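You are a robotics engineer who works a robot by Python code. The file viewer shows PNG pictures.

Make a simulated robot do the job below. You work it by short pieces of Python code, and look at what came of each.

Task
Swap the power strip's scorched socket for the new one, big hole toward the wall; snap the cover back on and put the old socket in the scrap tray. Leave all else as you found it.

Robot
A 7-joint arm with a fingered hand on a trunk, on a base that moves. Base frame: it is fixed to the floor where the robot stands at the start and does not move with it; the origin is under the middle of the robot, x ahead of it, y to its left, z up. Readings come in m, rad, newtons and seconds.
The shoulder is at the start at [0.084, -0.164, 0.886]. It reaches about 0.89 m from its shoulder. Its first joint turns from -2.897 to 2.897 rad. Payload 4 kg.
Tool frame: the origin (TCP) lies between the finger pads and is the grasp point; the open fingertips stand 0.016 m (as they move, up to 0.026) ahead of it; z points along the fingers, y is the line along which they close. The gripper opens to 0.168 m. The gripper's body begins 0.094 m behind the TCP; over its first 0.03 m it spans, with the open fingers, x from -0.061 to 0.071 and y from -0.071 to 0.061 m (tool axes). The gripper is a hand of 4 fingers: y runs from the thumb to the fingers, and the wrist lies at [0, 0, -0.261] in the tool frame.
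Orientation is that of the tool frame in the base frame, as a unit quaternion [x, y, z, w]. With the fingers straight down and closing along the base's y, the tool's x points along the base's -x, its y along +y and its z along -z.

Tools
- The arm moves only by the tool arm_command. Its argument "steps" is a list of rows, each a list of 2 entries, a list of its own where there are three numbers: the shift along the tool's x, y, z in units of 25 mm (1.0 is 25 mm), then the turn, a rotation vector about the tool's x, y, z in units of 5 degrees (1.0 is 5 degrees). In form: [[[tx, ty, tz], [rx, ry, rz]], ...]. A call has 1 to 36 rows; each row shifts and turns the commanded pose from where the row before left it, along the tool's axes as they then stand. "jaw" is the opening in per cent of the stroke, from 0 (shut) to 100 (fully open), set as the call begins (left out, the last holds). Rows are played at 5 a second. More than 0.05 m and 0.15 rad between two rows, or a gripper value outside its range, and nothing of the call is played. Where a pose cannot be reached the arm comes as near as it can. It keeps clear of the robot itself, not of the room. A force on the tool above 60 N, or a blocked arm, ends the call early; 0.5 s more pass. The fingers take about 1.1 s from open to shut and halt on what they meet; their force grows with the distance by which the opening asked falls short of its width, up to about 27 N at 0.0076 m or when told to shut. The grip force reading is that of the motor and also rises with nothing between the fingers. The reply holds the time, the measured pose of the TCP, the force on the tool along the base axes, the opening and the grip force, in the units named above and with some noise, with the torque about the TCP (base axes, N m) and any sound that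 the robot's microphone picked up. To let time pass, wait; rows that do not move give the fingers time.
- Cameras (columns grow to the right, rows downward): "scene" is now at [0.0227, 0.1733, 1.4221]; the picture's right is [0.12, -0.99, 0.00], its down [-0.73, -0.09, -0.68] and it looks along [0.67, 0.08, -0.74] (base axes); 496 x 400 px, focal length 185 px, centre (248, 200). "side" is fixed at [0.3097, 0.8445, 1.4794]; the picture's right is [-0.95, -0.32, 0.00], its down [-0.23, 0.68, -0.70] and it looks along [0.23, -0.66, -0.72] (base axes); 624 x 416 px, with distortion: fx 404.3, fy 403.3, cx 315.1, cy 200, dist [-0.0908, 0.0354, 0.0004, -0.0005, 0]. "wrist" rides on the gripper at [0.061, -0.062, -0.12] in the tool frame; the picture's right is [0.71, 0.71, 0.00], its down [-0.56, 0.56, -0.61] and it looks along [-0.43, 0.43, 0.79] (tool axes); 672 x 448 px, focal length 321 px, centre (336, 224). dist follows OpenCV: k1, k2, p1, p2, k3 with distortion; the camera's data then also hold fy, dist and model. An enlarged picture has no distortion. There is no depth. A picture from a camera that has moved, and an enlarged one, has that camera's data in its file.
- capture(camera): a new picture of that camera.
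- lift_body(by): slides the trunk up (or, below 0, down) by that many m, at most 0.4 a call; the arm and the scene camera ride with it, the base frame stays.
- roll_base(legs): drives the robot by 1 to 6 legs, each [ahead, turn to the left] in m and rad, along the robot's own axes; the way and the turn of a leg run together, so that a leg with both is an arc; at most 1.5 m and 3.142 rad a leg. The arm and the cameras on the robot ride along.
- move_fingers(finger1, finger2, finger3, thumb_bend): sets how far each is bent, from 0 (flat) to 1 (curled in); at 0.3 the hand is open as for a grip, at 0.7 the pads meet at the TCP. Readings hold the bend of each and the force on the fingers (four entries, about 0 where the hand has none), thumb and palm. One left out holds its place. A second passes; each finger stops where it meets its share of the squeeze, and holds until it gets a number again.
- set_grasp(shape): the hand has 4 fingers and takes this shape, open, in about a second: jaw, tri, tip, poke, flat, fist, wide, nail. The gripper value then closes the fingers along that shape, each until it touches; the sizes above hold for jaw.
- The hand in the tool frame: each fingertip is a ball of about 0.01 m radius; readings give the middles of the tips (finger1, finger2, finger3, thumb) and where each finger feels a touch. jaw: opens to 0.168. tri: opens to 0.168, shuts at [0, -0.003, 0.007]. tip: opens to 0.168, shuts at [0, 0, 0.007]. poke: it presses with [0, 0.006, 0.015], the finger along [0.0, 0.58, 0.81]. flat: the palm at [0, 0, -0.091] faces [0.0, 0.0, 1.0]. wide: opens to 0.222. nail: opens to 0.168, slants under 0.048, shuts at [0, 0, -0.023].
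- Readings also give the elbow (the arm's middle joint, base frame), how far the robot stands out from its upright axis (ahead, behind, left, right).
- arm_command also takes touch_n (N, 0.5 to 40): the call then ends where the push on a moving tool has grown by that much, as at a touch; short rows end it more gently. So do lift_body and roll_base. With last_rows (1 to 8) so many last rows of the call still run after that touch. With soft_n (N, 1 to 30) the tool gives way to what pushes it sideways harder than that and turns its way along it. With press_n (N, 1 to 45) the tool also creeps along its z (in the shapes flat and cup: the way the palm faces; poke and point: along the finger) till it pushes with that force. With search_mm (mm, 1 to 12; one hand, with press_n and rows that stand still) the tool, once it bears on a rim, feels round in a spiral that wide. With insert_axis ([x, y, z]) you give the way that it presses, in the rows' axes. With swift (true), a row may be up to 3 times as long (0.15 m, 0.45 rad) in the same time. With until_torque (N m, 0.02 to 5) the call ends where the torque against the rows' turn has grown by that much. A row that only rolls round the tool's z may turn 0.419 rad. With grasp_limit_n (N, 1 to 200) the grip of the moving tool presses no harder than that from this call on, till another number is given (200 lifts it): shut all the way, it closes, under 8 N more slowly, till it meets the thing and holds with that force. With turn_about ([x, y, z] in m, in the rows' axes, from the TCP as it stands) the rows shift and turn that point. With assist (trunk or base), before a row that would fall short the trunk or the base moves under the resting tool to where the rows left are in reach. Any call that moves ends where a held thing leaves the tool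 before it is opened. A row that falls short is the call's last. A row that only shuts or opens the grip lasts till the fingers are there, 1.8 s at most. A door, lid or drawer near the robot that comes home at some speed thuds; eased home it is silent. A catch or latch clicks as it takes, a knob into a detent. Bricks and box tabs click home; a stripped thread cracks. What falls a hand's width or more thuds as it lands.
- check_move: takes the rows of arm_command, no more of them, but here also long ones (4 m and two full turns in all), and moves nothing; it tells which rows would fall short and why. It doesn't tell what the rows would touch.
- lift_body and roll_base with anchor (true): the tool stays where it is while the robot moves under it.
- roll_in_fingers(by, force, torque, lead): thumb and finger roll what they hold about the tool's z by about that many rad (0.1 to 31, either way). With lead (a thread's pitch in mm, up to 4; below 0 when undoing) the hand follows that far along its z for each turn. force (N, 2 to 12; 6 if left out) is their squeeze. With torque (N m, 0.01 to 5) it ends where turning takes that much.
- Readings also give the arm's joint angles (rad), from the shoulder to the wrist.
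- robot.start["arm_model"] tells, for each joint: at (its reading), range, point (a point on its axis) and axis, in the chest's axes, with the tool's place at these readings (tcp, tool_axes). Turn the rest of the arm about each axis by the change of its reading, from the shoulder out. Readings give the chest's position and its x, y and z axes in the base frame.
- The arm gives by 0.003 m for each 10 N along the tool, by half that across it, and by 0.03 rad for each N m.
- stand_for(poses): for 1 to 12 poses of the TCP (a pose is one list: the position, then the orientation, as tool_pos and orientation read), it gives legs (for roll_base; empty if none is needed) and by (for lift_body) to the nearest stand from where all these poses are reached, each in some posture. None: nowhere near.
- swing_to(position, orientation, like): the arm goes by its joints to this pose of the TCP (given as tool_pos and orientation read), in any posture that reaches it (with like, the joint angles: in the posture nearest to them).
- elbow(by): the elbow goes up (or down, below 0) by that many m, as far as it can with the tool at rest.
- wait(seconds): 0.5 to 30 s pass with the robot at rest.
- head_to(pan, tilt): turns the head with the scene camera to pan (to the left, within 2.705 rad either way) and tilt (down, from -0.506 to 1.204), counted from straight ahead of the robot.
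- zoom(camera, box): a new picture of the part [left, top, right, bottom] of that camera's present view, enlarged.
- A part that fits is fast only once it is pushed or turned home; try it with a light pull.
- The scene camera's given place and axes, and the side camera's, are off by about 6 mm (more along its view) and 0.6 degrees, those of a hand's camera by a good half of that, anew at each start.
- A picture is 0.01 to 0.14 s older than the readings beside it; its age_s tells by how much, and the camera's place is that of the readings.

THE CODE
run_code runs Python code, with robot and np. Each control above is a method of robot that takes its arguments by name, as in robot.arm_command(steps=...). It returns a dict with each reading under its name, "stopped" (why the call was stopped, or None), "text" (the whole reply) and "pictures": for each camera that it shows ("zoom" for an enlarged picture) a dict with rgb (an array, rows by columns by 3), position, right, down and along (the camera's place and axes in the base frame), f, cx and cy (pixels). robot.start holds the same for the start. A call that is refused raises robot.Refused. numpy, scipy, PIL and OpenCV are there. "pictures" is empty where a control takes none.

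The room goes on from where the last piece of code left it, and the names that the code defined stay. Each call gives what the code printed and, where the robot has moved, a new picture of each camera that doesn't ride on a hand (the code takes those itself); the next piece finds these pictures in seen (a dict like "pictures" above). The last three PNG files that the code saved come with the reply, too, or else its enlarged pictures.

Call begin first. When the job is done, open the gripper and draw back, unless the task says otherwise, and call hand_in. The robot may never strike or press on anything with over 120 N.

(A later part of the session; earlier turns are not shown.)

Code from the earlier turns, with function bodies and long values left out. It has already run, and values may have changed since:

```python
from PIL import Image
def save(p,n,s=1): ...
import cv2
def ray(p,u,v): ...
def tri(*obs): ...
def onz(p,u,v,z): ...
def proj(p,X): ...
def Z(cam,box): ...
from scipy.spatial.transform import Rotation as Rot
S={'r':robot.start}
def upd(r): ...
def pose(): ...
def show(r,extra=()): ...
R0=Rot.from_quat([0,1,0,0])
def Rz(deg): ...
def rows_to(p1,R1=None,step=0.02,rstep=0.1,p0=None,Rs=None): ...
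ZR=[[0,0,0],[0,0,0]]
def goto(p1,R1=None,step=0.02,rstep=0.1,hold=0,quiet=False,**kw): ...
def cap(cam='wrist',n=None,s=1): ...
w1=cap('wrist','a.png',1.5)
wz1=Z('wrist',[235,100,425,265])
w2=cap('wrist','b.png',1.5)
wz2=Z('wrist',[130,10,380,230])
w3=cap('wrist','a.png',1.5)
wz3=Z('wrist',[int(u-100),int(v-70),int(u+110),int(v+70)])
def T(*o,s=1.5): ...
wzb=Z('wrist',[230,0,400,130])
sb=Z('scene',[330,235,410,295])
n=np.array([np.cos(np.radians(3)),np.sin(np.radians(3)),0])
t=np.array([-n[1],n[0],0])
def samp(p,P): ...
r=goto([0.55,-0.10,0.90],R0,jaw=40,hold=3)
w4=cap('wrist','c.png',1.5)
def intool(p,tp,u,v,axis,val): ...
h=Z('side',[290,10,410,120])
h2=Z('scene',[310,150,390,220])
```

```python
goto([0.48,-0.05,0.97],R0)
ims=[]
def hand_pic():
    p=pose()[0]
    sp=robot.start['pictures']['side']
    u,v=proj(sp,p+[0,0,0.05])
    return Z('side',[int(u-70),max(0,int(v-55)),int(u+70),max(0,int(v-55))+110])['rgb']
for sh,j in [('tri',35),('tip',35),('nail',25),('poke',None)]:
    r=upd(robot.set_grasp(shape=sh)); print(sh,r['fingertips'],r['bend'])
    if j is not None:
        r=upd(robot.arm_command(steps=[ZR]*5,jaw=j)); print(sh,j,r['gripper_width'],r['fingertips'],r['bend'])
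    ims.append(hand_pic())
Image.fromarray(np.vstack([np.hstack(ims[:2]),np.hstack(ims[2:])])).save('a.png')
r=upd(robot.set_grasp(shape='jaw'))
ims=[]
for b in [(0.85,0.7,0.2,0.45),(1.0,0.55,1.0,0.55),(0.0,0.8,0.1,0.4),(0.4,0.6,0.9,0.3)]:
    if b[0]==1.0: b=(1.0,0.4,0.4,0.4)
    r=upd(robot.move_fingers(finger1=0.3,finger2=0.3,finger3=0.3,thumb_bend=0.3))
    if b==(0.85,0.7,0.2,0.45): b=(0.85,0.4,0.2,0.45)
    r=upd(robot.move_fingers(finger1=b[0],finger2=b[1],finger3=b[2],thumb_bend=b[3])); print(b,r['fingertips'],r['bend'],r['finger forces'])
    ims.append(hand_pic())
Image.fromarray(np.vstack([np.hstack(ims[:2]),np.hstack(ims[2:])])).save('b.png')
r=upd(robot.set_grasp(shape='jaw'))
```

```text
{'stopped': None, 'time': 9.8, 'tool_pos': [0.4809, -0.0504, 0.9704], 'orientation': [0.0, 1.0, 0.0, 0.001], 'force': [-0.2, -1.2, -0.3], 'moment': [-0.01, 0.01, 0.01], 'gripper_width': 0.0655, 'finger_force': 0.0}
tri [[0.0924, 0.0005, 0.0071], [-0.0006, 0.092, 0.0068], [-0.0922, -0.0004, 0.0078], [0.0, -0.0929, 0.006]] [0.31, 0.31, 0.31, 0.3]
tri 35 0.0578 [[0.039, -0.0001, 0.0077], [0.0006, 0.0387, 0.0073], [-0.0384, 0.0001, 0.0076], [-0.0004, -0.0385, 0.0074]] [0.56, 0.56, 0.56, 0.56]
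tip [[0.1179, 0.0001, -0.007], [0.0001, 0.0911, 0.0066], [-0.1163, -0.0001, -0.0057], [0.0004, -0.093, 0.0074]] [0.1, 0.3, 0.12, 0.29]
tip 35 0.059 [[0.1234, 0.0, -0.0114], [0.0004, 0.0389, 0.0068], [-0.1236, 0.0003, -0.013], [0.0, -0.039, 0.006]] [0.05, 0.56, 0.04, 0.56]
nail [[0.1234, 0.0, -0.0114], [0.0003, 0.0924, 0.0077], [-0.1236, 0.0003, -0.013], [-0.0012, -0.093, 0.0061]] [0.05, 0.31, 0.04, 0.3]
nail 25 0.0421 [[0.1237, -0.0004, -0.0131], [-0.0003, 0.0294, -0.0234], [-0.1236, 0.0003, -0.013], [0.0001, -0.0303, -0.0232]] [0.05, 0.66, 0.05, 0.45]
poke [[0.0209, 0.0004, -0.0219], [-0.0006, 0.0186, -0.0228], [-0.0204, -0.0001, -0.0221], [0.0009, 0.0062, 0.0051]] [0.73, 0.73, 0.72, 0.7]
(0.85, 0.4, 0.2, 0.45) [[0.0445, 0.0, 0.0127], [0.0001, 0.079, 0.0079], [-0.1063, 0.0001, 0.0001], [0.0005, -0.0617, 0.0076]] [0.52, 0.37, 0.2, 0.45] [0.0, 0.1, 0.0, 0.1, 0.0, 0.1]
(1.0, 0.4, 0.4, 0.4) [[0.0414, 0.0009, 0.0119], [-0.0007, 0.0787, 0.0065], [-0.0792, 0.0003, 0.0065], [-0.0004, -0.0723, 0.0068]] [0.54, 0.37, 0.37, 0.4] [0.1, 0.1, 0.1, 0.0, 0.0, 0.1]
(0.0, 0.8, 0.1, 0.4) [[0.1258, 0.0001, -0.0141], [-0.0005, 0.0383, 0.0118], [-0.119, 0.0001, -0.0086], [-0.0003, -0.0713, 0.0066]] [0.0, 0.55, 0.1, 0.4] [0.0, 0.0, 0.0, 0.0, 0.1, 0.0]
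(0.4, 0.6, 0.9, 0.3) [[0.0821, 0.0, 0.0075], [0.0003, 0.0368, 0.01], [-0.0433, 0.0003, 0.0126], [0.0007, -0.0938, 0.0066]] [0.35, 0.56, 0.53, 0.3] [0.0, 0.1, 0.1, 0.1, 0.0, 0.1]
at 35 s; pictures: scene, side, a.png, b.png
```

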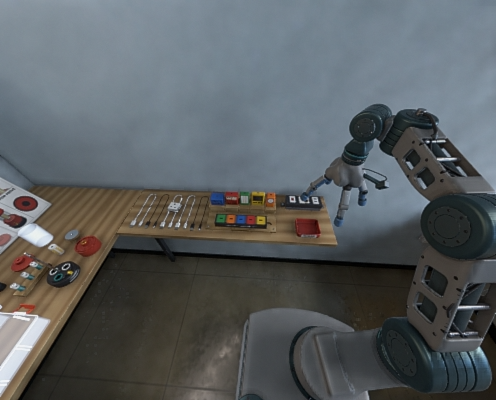

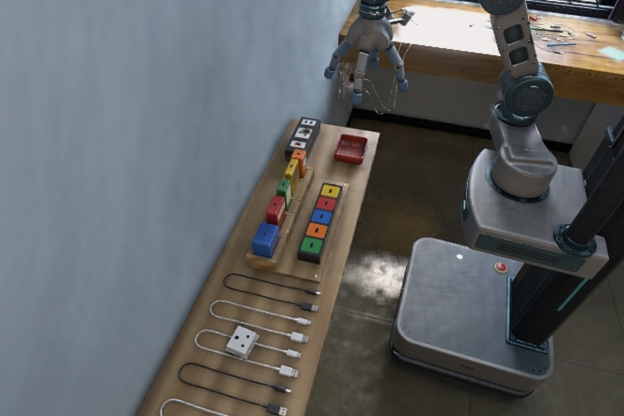

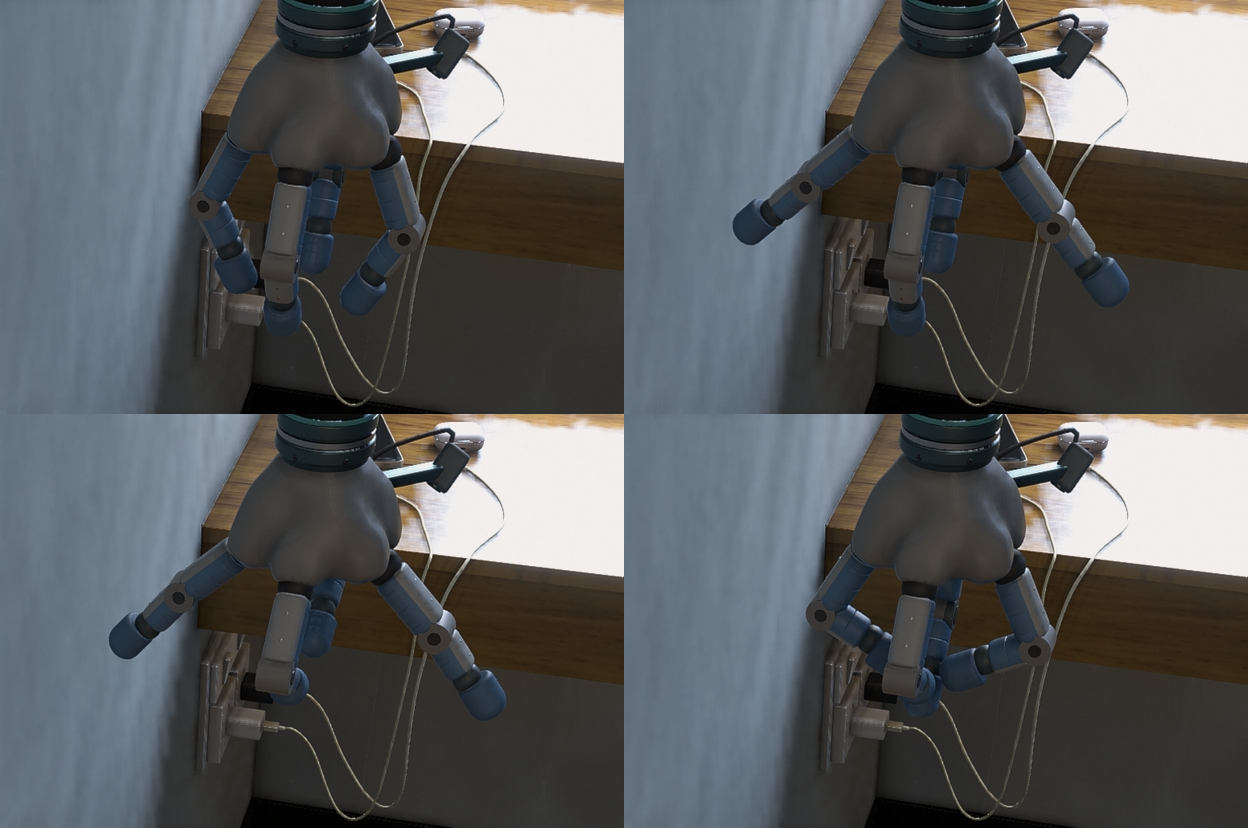

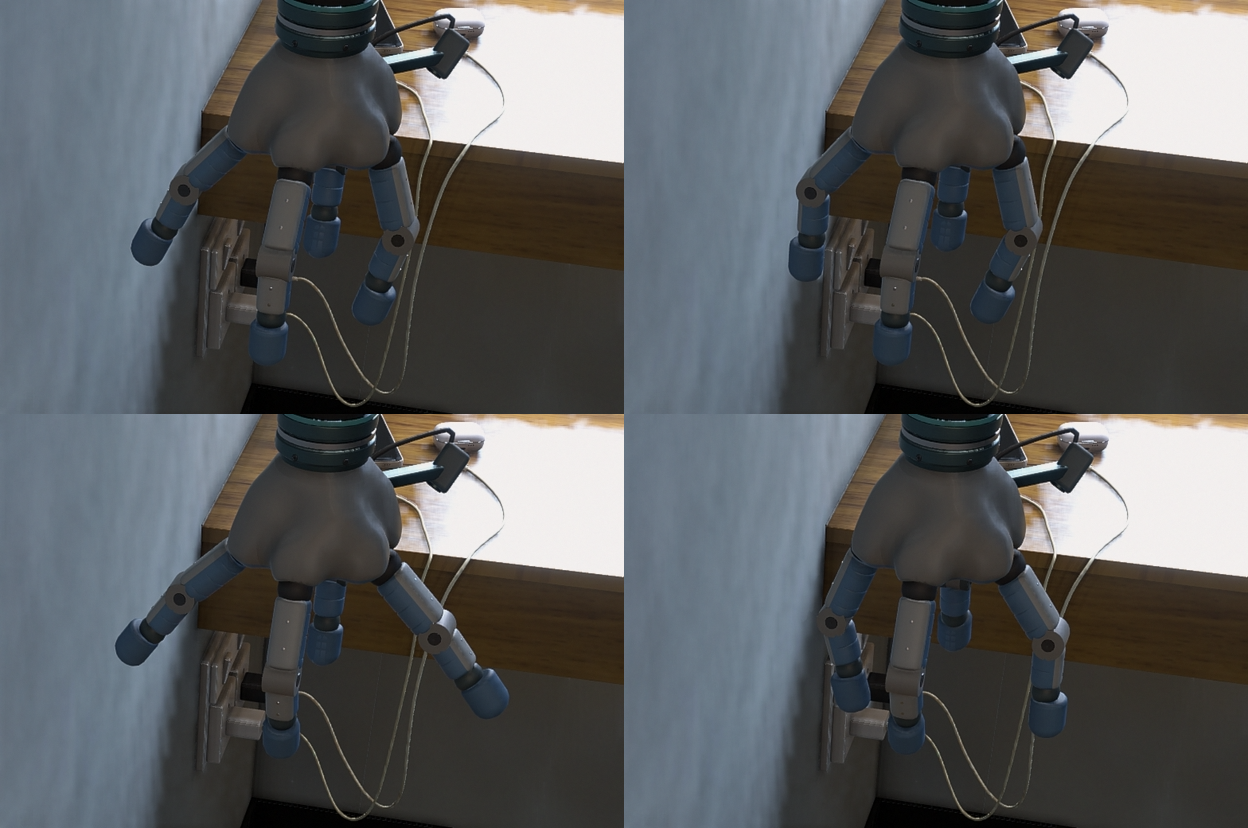

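```python
from PIL import ImageDraw
def ortho(p,z,xr,yr,res=0.0005,grid=0.05):
    xs=np.arange(xr[1],xr[0],-res); ys=np.arange(yr[1],yr[0],-res)
    X,Y=np.meshgrid(xs,ys,indexing='ij'); P=np.stack([X,Y,np.full_like(X,z)],-1)
    u,v=samp(p,P)
    im=Image.fromarray(cv2.remap(p['rgb'],u.astype('f4'),v.astype('f4'),cv2.INTER_CUBIC))
    if grid:
        d=ImageDraw.Draw(im)
        for x in np.arange(np.ceil(xr[0]/grid)*grid,xr[1],grid):
            i=(xr[1]-x)/res; d.line([(0,i),(im.width,i)],fill=(0,255,0)); d.text((2,i),'%.3f'%x,fill=(255,255,0))
        for y in np.arange(np.ceil(yr[0]/grid)*grid,yr[1],grid):
            j=(yr[1]-y)/res; d.line([(j,0),(j,im.height)],fill=(0,255,0)); d.text((j+2,2),'%.3f'%y,fill=(255,255,0))
    return im
r=goto([0.42,-0.06,1.02],R0,jaw=100,hold=2)
w5=cap('wrist','b.png',1.5)
ortho(w5,0.76,(0.40,0.72),(-0.16,0.24)).save('a.png')
for Rr in (Rz(3+45),Rz(3-45),Rz(3+90),Rz(3-90),Rz(3)):
    print(robot.check_move(steps=rows_to([0.54,0.58,0.80],Rr,step=0.1,rstep=0.3))['text'][:400]); print()
```

```text
{'stopped': None, 'time': 36.3, 'tool_pos': [0.4185, -0.0588, 1.0211], 'orientation': [0.0, 1.0, 0.001, 0.001], 'force': [0.0, 0.8, 0.6], 'moment': [0.0, 0.0, -0.02], 'gripper_width': 0.1683, 'finger_force': 0.0}
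would fall short: row 7 (row 7: the arm can't take that pose from this posture; short by 0.054 m and 0.052 rad; no clear posture reaches the last pose from here; it does with the base 0.1 m ahead and 0.0 to the left; it does with the tool turned by [0.192, -0.175, 0.0] rad about the base axes; with assist the robot looks for a place from which the rows are in reach)
fingertips at the last pose, as

would fall short: row 7 (row 7: the arm can't take that pose from this posture; short by 0.053 m and 0.052 rad; no clear posture reaches the last pose from here; it does with the base 0.1 m ahead and 0.0 to the left; it does with the tool turned by [0.192, -0.175, 0.0] rad about the base axes; with assist the robot looks for a place from which the rows are in reach)
fingertips at the last pose, as

would fall short: row 7 (row 7: the arm can't take that pose from this posture; short by 0.054 m and 0.14 rad; no clear posture reaches the last pose from here; it does with the base 0.1 m ahead and 0.0 to the left; it does with the tool turned by [0.192, -0.175, 0.0] rad about the base axes; with assist the robot looks for a place from which the rows are in reach)
fingertips at the last pose, as 

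would fall short: row 7 (row 7: the arm can't take that pose from this posture; short by 0.056 m and 0.122 rad; no clear posture reaches the last pose from here; it does with the base 0.1 m ahead and 0.0 to the left; it does with the tool turned by [0.192, -0.175, 0.0] rad about the base axes; with assist the robot looks for a place from which the rows are in reach)
fingertips at the last pose, as

would fall short: row 7 (row 7: the arm can't take that pose from this posture; short by 0.055 m and 0.0 rad; no clear posture reaches the last pose from here; it does with the base 0.1 m ahead and 0.0 to the left; it does with the tool turned by [0.192, -0.175, 0.0] rad about the base axes; with assist the robot looks for a place from which the rows are in reach)
fingertips at the last pose, as n
at 36 s; pictures: scene, side, b.png, a.png
```

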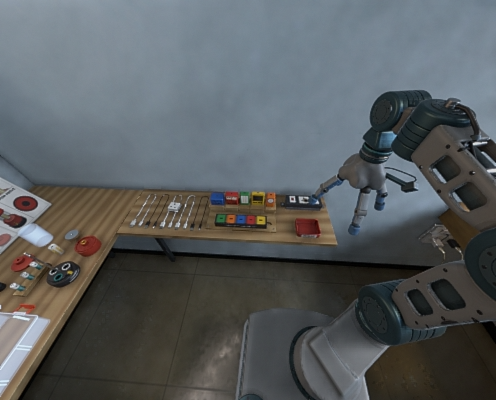

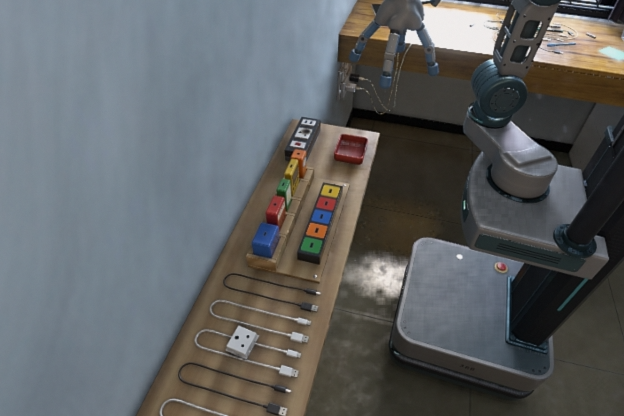

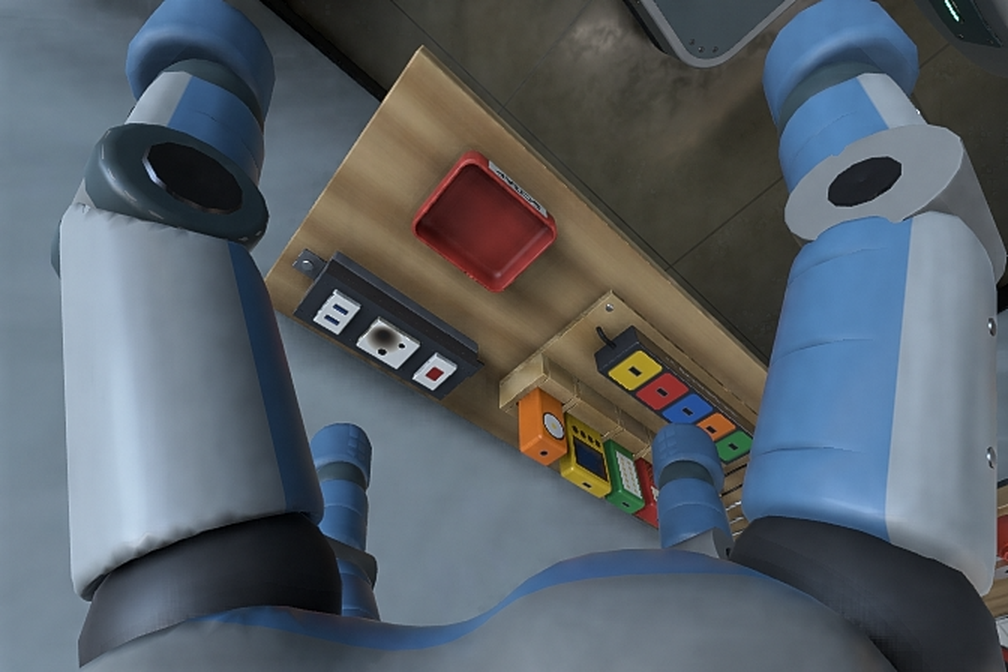

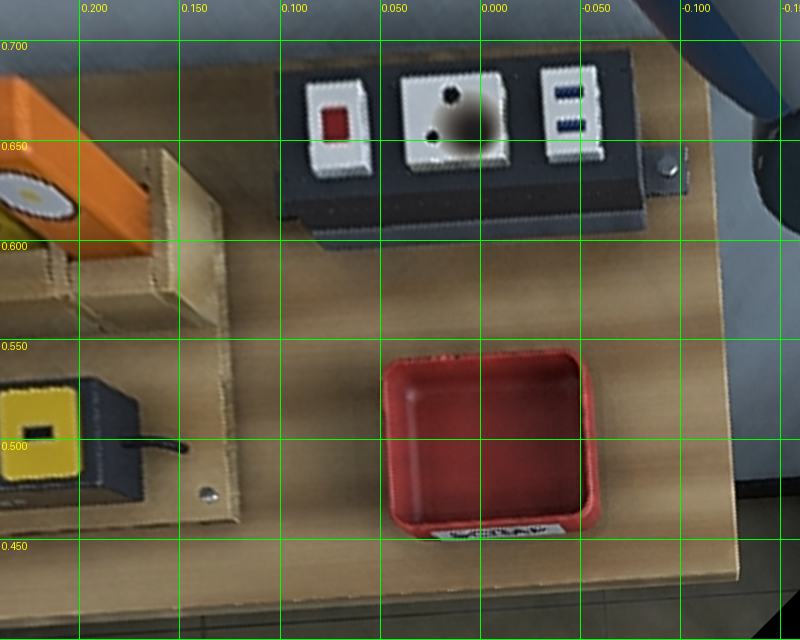

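```python
upd(robot.head_to(pan=0.9,tilt=0.95)); s1=cap('scene'); 
ortho(s1,0.76,(-0.2,0.75),(0.2,1.4),res=0.0012,grid=0.1).save('a.png')
upd(robot.head_to(pan=1.9,tilt=1.1)); s2=cap('scene')
upd(robot.head_to(pan=2.7,tilt=1.0)); s3=cap('scene')
Image.fromarray(np.hstack([s1['rgb'],s2['rgb'],s3['rgb']])).save('b.png')
upd(robot.head_to(pan=0.3,tilt=0.9))
# wall plane by photo-consistency
def wallimg(p,d,tr=(-0.22,-0.12),zr=(0.62,0.78),res=0.001):
    Tt,Zz=np.meshgrid(np.arange(*tr,res),np.arange(*zr,res)); P=d*n+Tt[...,None]*t+Zz[...,None]*np.array([0,0,1.])
    u,v=samp(p,P); g=cv2.remap(p['rgb'].astype('f4').mean(2),u.astype('f4'),v.astype('f4'),cv2.INTER_LINEAR)
    return g
ims=[wallimg(p,0.698,(-0.3,0.1),(0.6,0.95)) for p in (w1,w2,w3,w4)]
Image.fromarray(np.clip((np.vstack([np.hstack(ims[:2]),np.hstack(ims[2:])])-80)*3,0,255).astype('u1')).save('c.png')
```

```text
at 44 s; pictures: scene, side, a.png, b.png, c.png
```

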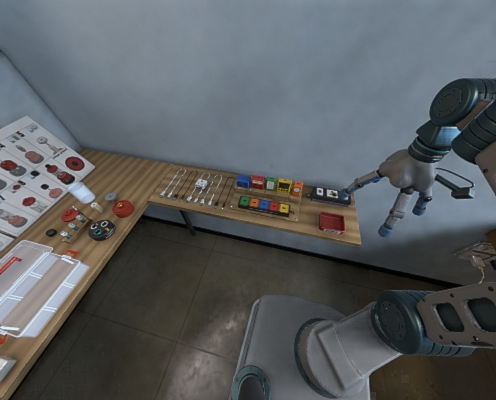

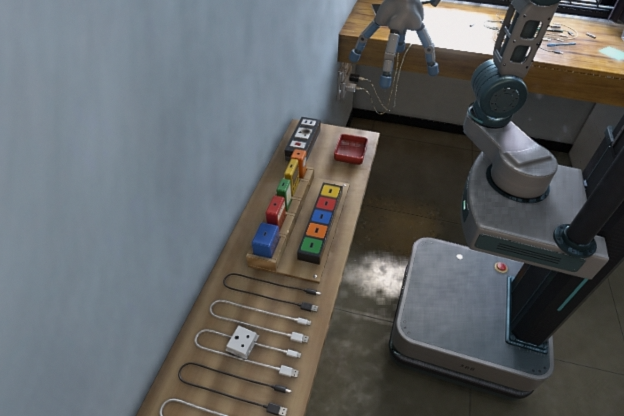

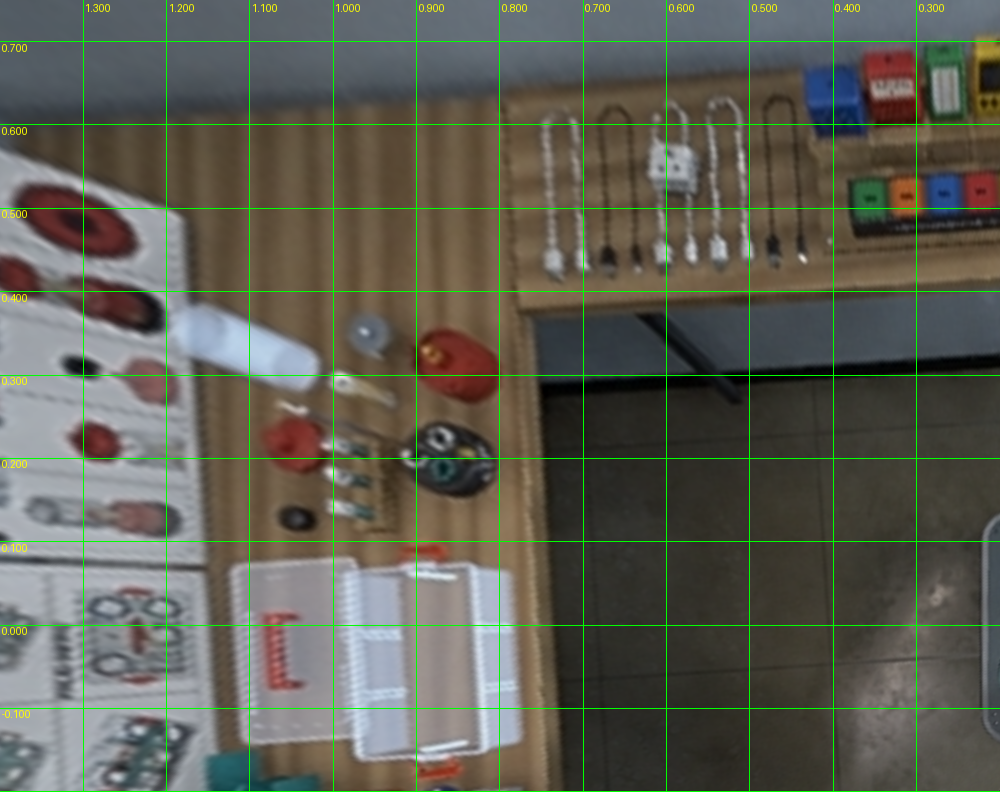

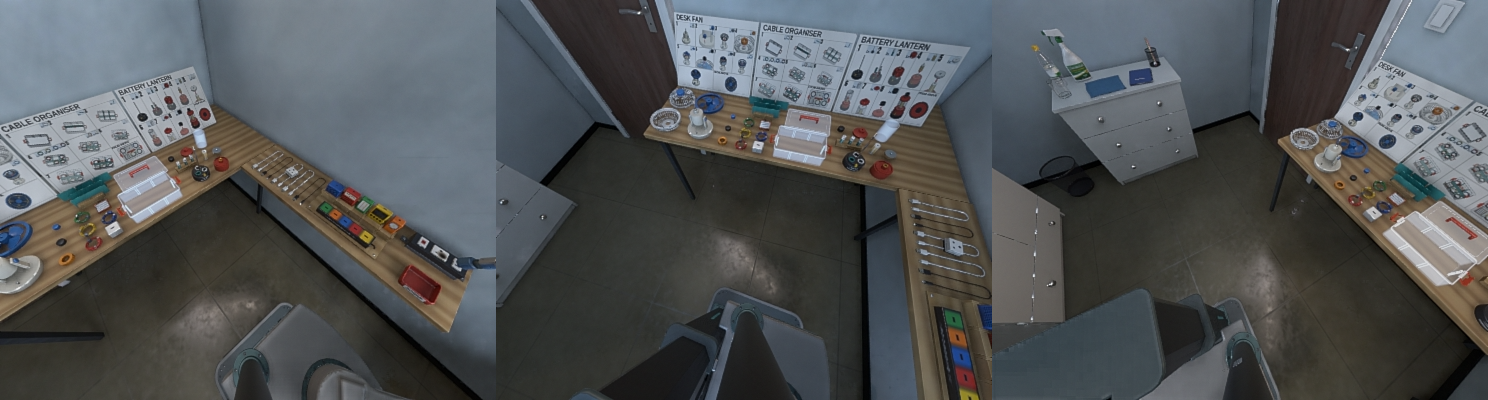

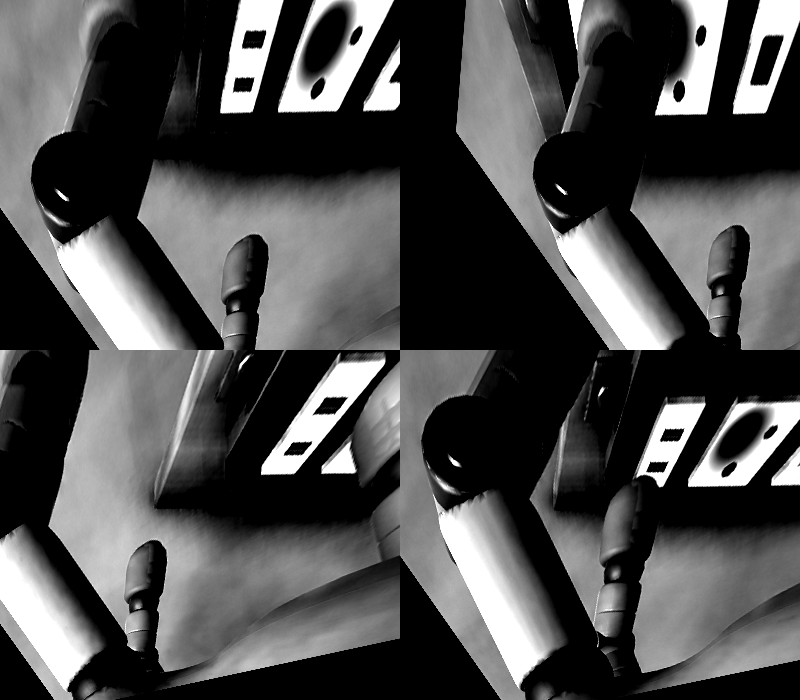

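```python
goto([0.38,-0.10,1.05],R0,jaw=50)
r=upd(robot.roll_base(legs=[[0,np.radians(85)],[0.36,0],[0,np.radians(-82)]]))
print(r['text'])
upd(robot.head_to(pan=0.0,tilt=0.9))
def Rt(yaw,tilt=0):
    # tilt>0: wrist leans away from wall
    return Rot.from_rotvec(-t*np.radians(tilt))*Rz(yaw)
print(Rt(-42,5).apply([0,0,1]))
for p,Rr in [([0.626,0.0,0.79],Rt(-42,5)),([0.626,0.0,0.90],Rt(-42,5)),([0.626,0.0,0.79],Rt(-87,0)),([0.54,0.58,0.78],Rt(-87)),([0.49,0.87,0.775],Rt(-42,5)),([0.49,0.87,0.9],Rt(-42,5))]:
    print(robot.check_move(steps=rows_to(p,Rr,step=0.1,rstep=0.3))['text'][:300]); print()
```

```text
{'stopped': None, 'time': 44.8, 'tool_pos': [0.38, -0.1004, 1.0505], 'orientation': [0.0, 1.0, 0.001, 0.001], 'force': [0.3, 0.5, -0.5], 'moment': [0.01, -0.03, 0.0], 'gripper_width': 0.0964, 'finger_force': 0.1}
time: 54.2
tool_pos: [0.4178, 0.2781, 1.0494]
orientation: [-0.024, 1.0, 0.002, 0.001]
force: [-1.0, -0.1, 0.3]
moment: [0.02, 0.0, -0.01]
gripper_width: 0.0843
finger_force: 0.1
shape: jaw
bend: [0.5, 0.5, 0.5, 0.5]
finger forces: [0.0, 0.0, 0.1, 0.0, 0.0, 0.1]
fingertips: [[0.0515, -0.0004, 0.0061], [0.0001, 0.051, 0.0067], [-0.0515, -0.0002, 0.0061], [-0.0002, -0.0503, 0.0059]]
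joint angles: [1.0, -1.171, -0.297, 1.698, 0.009, 1.74, -1.408]
elbow: [0.1494, 0.2179, 1.227]
trunk travel left (down, up): [-0.45, 0.14]
robot x, y, heading: [0.0348, 0.3625, 0.045]
stands out: [0.47, 0.262, 0.267, 0.267]
chest position: [0.0332, 0.3618, 0.965]
chest axes: [[0.999, 0.0458, 0.0], [-0.0458, 0.999, 0.0001], [0.0, -0.0001, 1.0]]
head pan, tilt: [0.3, 0.901]
[ 0.0870363   0.00456138 -0.9961947 ]
every row is in reach
fingertips at the last pose, as now bent (base frame): [[0.587, 0.034, 0.782], [0.659, 0.037, 0.787], [0.663, -0.035, 0.788], [0.591, -0.038, 0.782]]

every row is in reach
fingertips at the last pose, as now bent (base frame): [[0.587, 0.034, 0.892], [0.659, 0.038, 0.897], [0.663, -0.034, 0.898], [0.591, -0.038, 0.892]]

every row is in reach
fingertips at the last pose, as now bent (base frame): [[0.622, 0.05, 0.785], [0.675, 0.002, 0.784], [0.627, -0.051, 0.785], [0.573, -0.003, 0.785]]

every row is in reach
fingertips at the last pose, as now bent (base frame): [[0.537, 0.63, 0.773], [0.59, 0.582, 0.772], [0.542, 0.529, 0.774], [0.488, 0.577, 0.774]]

every row is in reach
fingertips at the last pose, as now bent (base frame): [[0.453, 0.904, 0.765], [0.524, 0.907, 0.77], [0.528, 0.835, 0.771], [0.456, 0.832, 0.765]]

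every row is in reach
fingertips at the last pose, as now bent (base frame): [[0.453, 0.904, 0.89], [0.524, 0.908, 0.895], [0.528, 0.836, 0.896], [0.456, 0.832, 0.89]]
at 55 s; pictures: scene, side
```

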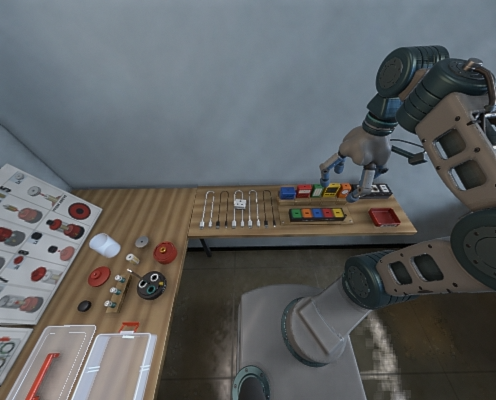

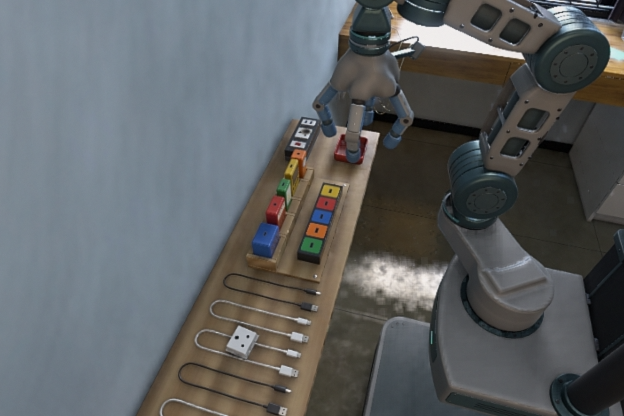

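```python
views=[]
def zoom_at(X,half=0.11,cam='wrist',p=None):
    p=p or cap(cam)
    u,v=proj(p,X); dist=(np.array(X)-p['position'])@p['along']
    hw=half*p['f']/dist; hh=hw*2/3
    H,W=p['rgb'].shape[:2]
    box=[int(max(0,u-hw)),int(max(0,v-hh)),int(min(W,u+hw)),int(min(H,v+hh))]
    return Z(cam,box)
C=np.array([0.6265,0.001,0.80])
goto([0.52,0.0,0.95],Rt(-42),jaw=100)
for p,Rr in [([0.57,0.0,0.90],Rt(-42)),([0.58,0.0,0.86],Rt(-42,10)),([0.52,0.04,0.90],Rt(-42,15)),([0.57,0.03,0.90],Rt(-87)),([0.57,0.07,0.92],Rt(-120)),([0.57,-0.03,0.90],Rt(3)),([0.57,-0.07,0.90],Rt(35))]:
    r=goto(p,Rr,hold=3,quiet=True); 
    if r['stopped']: show(r); break
    z=zoom_at(C); z['tool']=pose(); views.append(z)
print(len(views))
Image.fromarray(np.vstack([np.hstack([v['rgb'] for v in views[:2]]),np.hstack([v['rgb'] for v in views[2:4]])])).save('a.png')
Image.fromarray(np.vstack([np.hstack([v['rgb'] for v in views[4:6]]),np.hstack([views[6]['rgb'],views[6]['rgb']*0])])).save('b.png')
```

```text
{'stopped': None, 'time': 59.2, 'tool_pos': [0.518, -0.0007, 0.951], 'orientation': [0.359, 0.933, -0.002, 0.0], 'force': [0.2, -0.5, 0.2], 'moment': [0.02, 0.02, 0.04], 'gripper_width': 0.1677, 'finger_force': 0.1}
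7
at 75 s; pictures: scene, side, a.png, b.png
```

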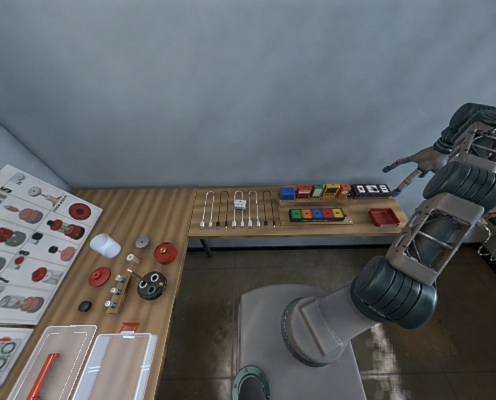

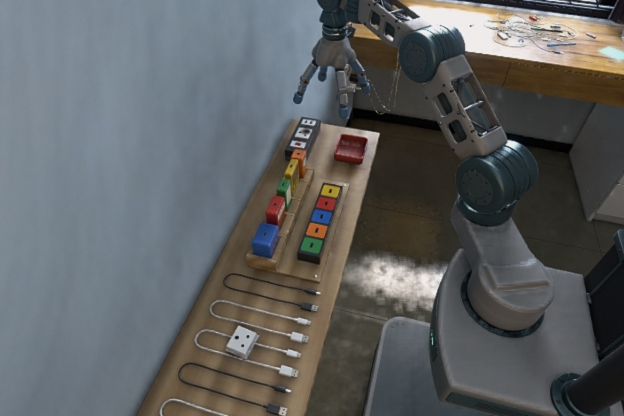

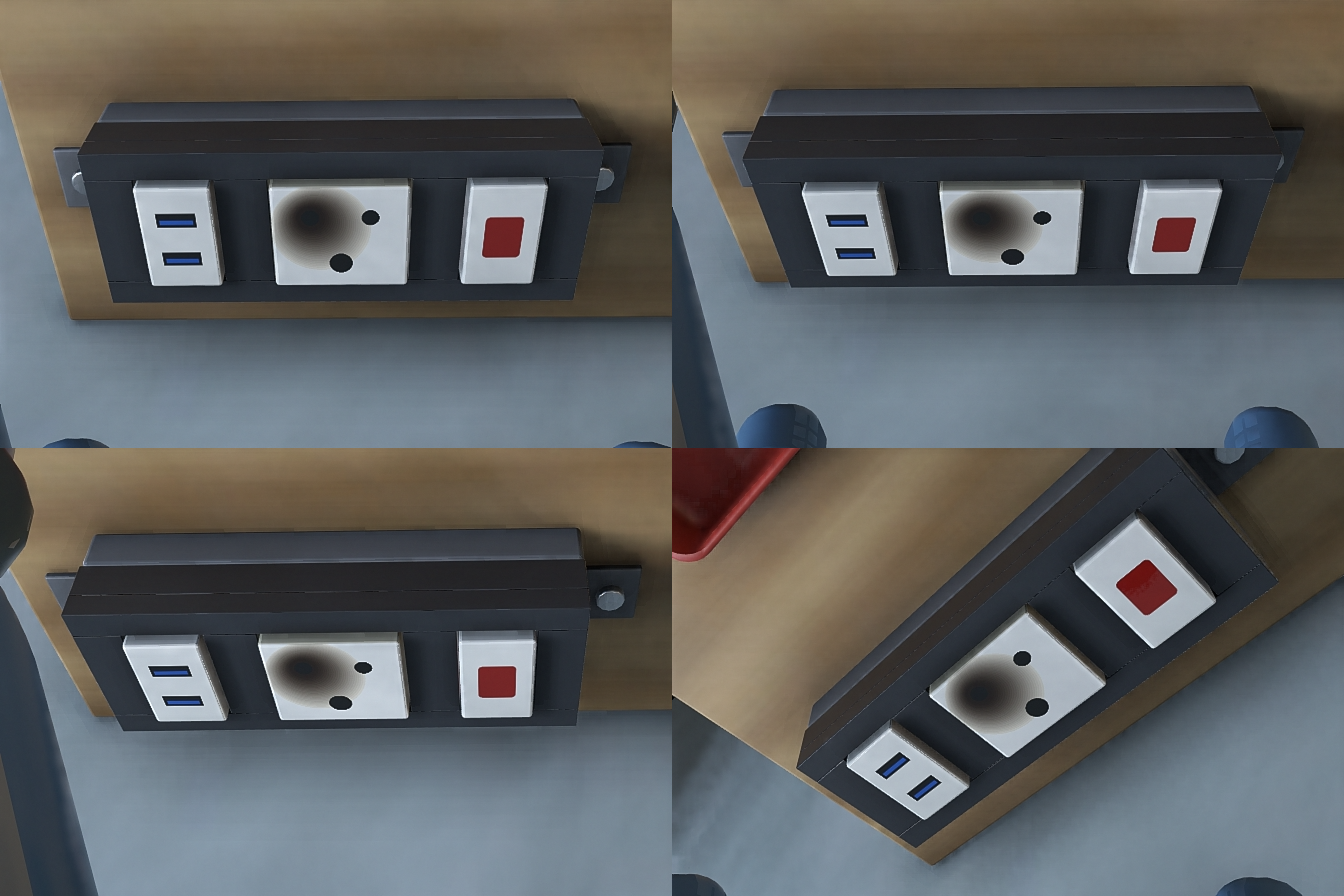

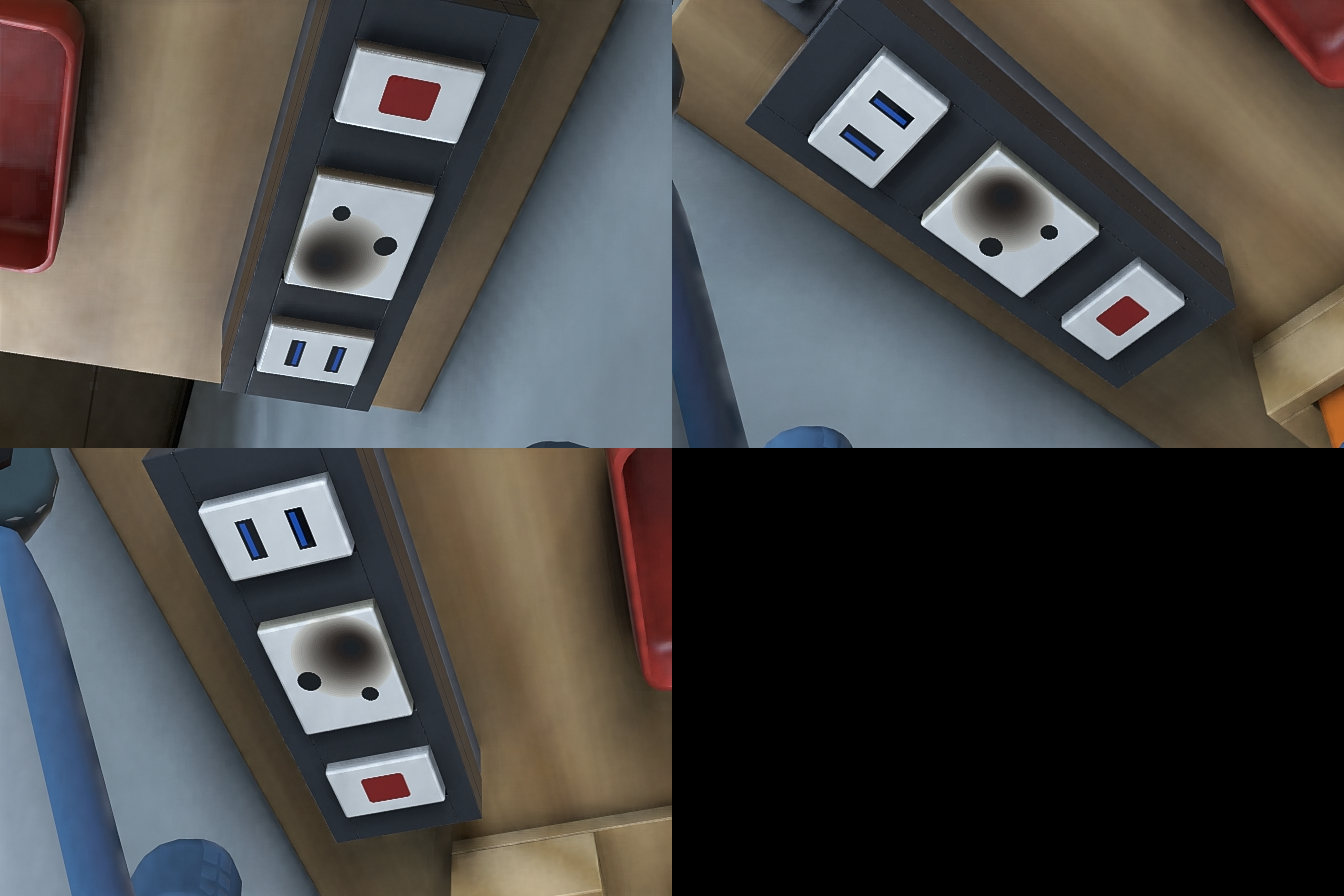

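```python
from scipy.optimize import least_squares
from scipy import ndimage as ndi
def blob(p,u,v,rad=30):
    im=p['rgb'].astype(float); g=im[...,1]
    u0,v0=int(round(u)),int(round(v))
    x0,y0=max(0,u0-rad),max(0,v0-rad)
    sub=g[y0:v0+rad+1,x0:u0+rad+1]
    thr=(np.percentile(sub,80)+g[v0-1:v0+2,u0-1:u0+2].min())/2
    thr=min(thr,105)
    lab,_=ndi.label(sub<thr); m=ndi.binary_fill_holes(lab==lab[v0-y0,u0-x0])
    yy,xx=np.nonzero(m); return xx.mean()+x0,yy.mean()+y0,m.sum()
off=[(0,0),(672,0),(0,448),(672,448),(0,0),(672,0),(0,448)]
man={
'big':[(341,263),(1012,257),(340,703),(1037,707),(385,246),(991,247),(309,681)],
'small':[(370,217),(1042,218),(363,667),(1022,658),(341,213),(1049,232),(370,693)],
'sw':[(503,237),(1174,235),(497,682),(1146,587),(409,98),(1122,315),(385,787)],
'uF':[(176,220),(847,220),(170,671),(893,766),(295,353),(892,110),(300,527)],
'uB':[(182,258),(855,253),(182,701),(924,788),(335,359),(861,142),(252,539)],
}
cor={
'cFR':[(78,154),(743,158),(62,616),(796,768),(220,390),None,None],
'cFL':[(604,151),(1283,154),(590,610),None,None,(1236,305),(481,819)],
'cBR':[(112,302),(791,287),(123,731),(915,847),(369,411),(746,123),(143,460)],
'cBL':[(574,299),(1239,284),(577,725),(1277,580),(539,18),(1118,387),(338,842)],
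'bFR':[(109,103),(776,90),(95,535),None,None,None,None],
'bFL':[(575,99),(1251,86),(579,528),None,None,None,None],
'mFR':[(96,122),(760,116),(78,566),None,None,None,None],
'tab':[(71,319),(755,281),(94,716),(934,864),(420,411),None,None],
}
obs=[]
for k,L in man.items():
    for i,(u,v) in enumerate(L):
        a,b,cnt=blob(views[i],u-off[i][0],v-off[i][1],rad=36)
        if np.hypot(a-u+off[i][0],b-v+off[i][1])>2.5: print('odd',k,i,a-u+off[i][0],b-v+off[i][1],cnt); a,b=u-off[i][0],v-off[i][1]
        obs.append((k,i,a+.5,b+.5,1.0))
for k,L in cor.items():
    for i,q in enumerate(L):
        if q: obs.append((k,i,q[0]-off[i][0]+.5,q[1]-off[i][1]+.5,0.6))
names=list(man)+list(cor)
def fix(p,cal):
    Rtool=p['tool'][1]; dR=Rtool*Rot.from_rotvec(cal[3:6])*Rtool.inv()
    q=dict(p); q['position']=np.array(p['position'])+Rtool.apply(cal[:3])
    for a in ('right','down','along'): q[a]=dR.apply(np.array(p[a],float))
    return q
X0=np.array([tri(*[(views[i],u,v) for kk,i,u,v,w in obs if kk==k])[0] for k in names])
def res(x):
    cal=x[:6]; X=x[6:].reshape(-1,3); vs=[fix(v,cal) for v in views]; out=[]
    for k,i,u,v,w in obs:
        a,b=proj(vs[i],X[names.index(k)]); out+= [w*(a-u),w*(b-v)]
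    return np.r_[out,cal[:3]/0.003*1.0,cal[3:]/0.005*1.0]
x0=np.r_[np.zeros(6),X0.ravel()]
print('rms before',np.sqrt(np.mean(res(x0)**2)))
sol=least_squares(res,x0,x_scale=1e-3); print('rms',np.sqrt(np.mean(sol.fun**2)))
CAL=sol.x[:6]; print(CAL.round(4)); print('sd',np.sqrt(np.diag(np.linalg.inv(sol.jac.T@sol.jac)))[:12].round(4))
F=dict(zip(names,sol.x[6:].reshape(-1,3)))
for k in names: print(k,F[k].round(4))
for i in range(7): print(i,np.mean([sol.fun[2*j:2*j+2] for j,o in enumerate(obs) if o[1]==i],0).round(2))
```

```text
rms before 4.457444178109396
rms 0.9957398182991132
[-0.0052 -0.0019  0.0096 -0.0021  0.0016 -0.0008]
sd [0.0004 0.0005 0.0008 0.0017 0.0018 0.0019 0.0002 0.0002 0.0008 0.0002
 0.0002 0.0008]
big [ 0.6379 -0.0017  0.7985]
small [0.62   0.0066 0.7986]
sw [0.6253 0.0491 0.7983]
uF [ 0.6245 -0.0541  0.7985]
uB [ 0.6391 -0.0532  0.7984]
cFR [ 0.6045 -0.0822  0.7951]
cFL [0.5951 0.0749 0.7951]
cBR [ 0.6617 -0.0791  0.7944]
cBL [0.6519 0.079  0.7941]
bFR [ 0.6058 -0.0817  0.7572]
bFL [0.5959 0.0747 0.7577]
mFR [ 0.605  -0.0827  0.773 ]
tab [ 0.7047 -0.1109  0.7546]
0 [-0.48 -1.13]
1 [-0.38  0.21]
2 [ 0.67 -0.08]
3 [2.18 0.29]
4 [-1.35  0.46]
5 [-1.24  0.55]
6 [0.38 0.2 ]
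at 75 s; pictures: none, as the robot has not moved
```

```python
YAW=3.5
n=np.array([np.cos(np.radians(YAW)),np.sin(np.radians(YAW)),0]); t=np.array([-n[1],n[0],0]); ez=np.array([0,0,1.])
C=np.mean([F[k] for k in ('cFR','cFL','cBR','cBL')],0); print(C)
def at(dn,dt,z): return np.array([C[0],C[1],0])+dn*n+dt*t+z*ez
def loc(X): X=np.array(X); return np.array([(X-C)@n,(X-C)@t,X[2]]).round(4)
def tips(r=None):
    r=r or S['r']; R=Rot.from_quat(r['orientation']); return np.array(r['tool_pos'])+R.apply(np.array(r['fingertips']))
RC=Rt(YAW-45,5)
r=goto(at(-0.04,0,0.88),RC,jaw=61,hold=2)
r=goto(at(-0.012,0,0.84),RC,step=0.01,hold=1)
r=goto(at(-0.001,0,0.835),RC,step=0.001,hold=3,touch_n=2.5)
print([loc(x) for x in tips()], r['finger forces'])
w=cap('wrist','a.png',1.5)
save(Z('side',[260,40,380,170]),'b.png',1.5)
```

```text
[ 0.62829787 -0.00186126  0.79469012]
{'stopped': None, 'time': 78.2, 'tool_pos': [0.5878, -0.0046, 0.8799], 'orientation': [0.355, 0.934, 0.016, 0.042], 'force': [-0.3, 0.1, -0.6], 'moment': [-0.04, 0.01, 0.03], 'gripper_width': 0.1031, 'finger_force': 0.0}
{'stopped': None, 'time': 79.7, 'tool_pos': [0.6164, -0.0023, 0.8402], 'orientation': [0.355, 0.934, 0.02, 0.038], 'force': [0.4, 0.9, -0.1], 'moment': [0.0, 0.02, 0.03], 'gripper_width': 0.1031, 'finger_force': 0.1}
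{'stopped': None, 'time': 83.1, 'tool_pos': [0.6267, -0.001, 0.835], 'orientation': [0.355, 0.934, 0.018, 0.039], 'force': [0.2, 0.0, -0.7], 'moment': [0.0, 0.02, 0.03], 'gripper_width': 0.1031, 'finger_force': 0.0}
[array([-0.0433,  0.0436,  0.8249]), array([0.0418, 0.043 , 0.8321]), array([ 0.0423, -0.0426,  0.8312]), array([-0.0438, -0.0415,  0.8238])] [0.0, 0.1, 0.0, 0.0, 0.0, 0.1]
at 83 s; pictures: scene, side, a.png, b.png
```

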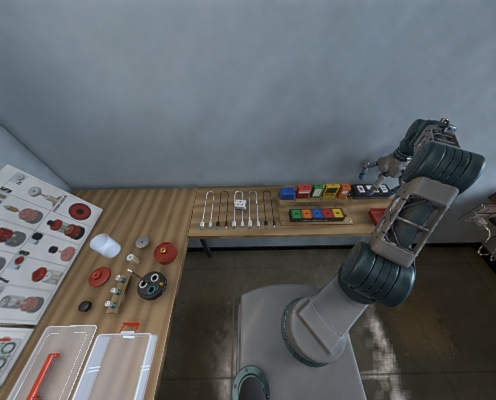

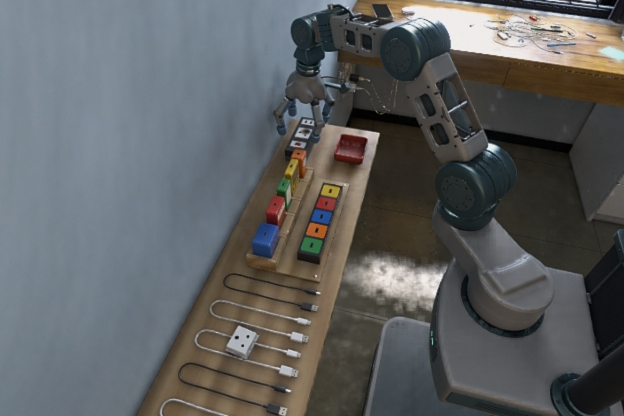

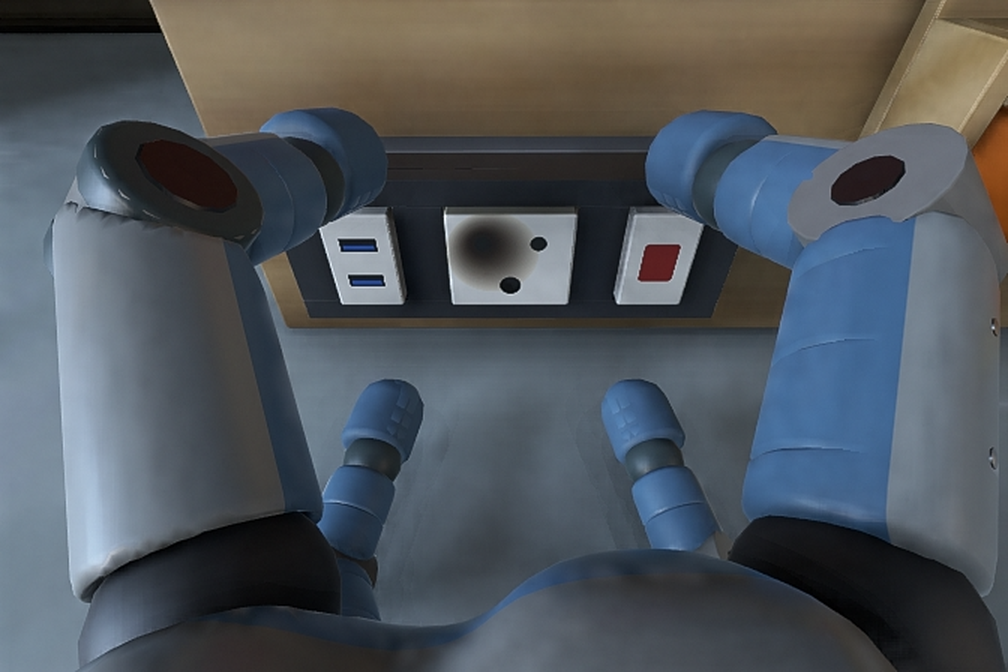

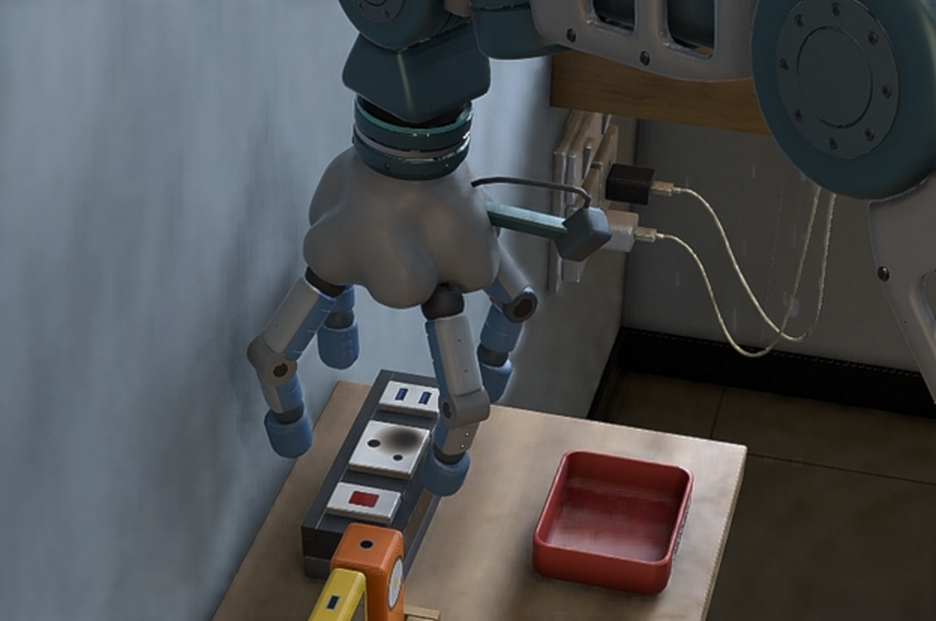

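```python
r=goto(at(-0.001,0,0.792),RC,step=0.002,hold=2,touch_n=2.5)
print([loc(x) for x in tips()], r['finger forces'])
if not r['stopped']:
    r=goto(at(-0.001,0,0.773),RC,step=0.0006,touch_n=2.5)
    print([loc(x) for x in tips()], r['finger forces'],r['text'][-300:])
w=cap('wrist','a.png',1.5)
save(Z('side',[260,70,380,170]),'b.png',1.5)
```

```text
{'stopped': None, 'time': 88.1, 'tool_pos': [0.6282, -0.0005, 0.7932], 'orientation': [0.351, 0.935, 0.019, 0.039], 'force': [0.1, 0.1, -0.3], 'moment': [-0.02, -0.03, 0.02], 'gripper_width': 0.1031, 'finger_force': 0.0}
[array([-0.0421,  0.0437,  0.7831]), array([0.043 , 0.0438, 0.7904]), array([ 0.0442, -0.0418,  0.7894]), array([-0.0419, -0.0414,  0.7819])] [0.0, 0.1, 0.0, 0.0, 0.1, 0.1]
{'stopped': "stopped in row 21: the force on the tool changed by as much as was asked; the commanded pose now lies on the row's line, as far along as the tool got", 'time': 92.9, 'tool_pos': [0.6283, -0.001, 0.7814], 'orientation': [0.351, 0.935, 0.017, 0.038], 'force': [0.0, 0.2, 0.0], 'moment': [-0.03, 0.04, -0.03], 'gripper_width': 0.1031, 'finger_force': 0.1}
[array([-0.0421,  0.0432,  0.7714]), array([0.0431, 0.0433, 0.7784]), array([ 0.0443, -0.0424,  0.7776]), array([-0.0419, -0.042 ,  0.7704])] [0.2, 0.1, 0.1, 0.0, 0.4, 0.0] st position: [0.0325, 0.3616, 0.968]
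chest axes: [[0.999, 0.0458, 0.0], [-0.0458, 0.999, 0.0001], [0.0, -0.0001, 1.0]]
head pan, tilt: [-0.002, 0.901]
stopped in row 21: the force on the tool changed by as much as was asked; the commanded pose now lies on the row's line, as far along as the tool got
at 93 s; pictures: scene, side, a.png, b.png
```

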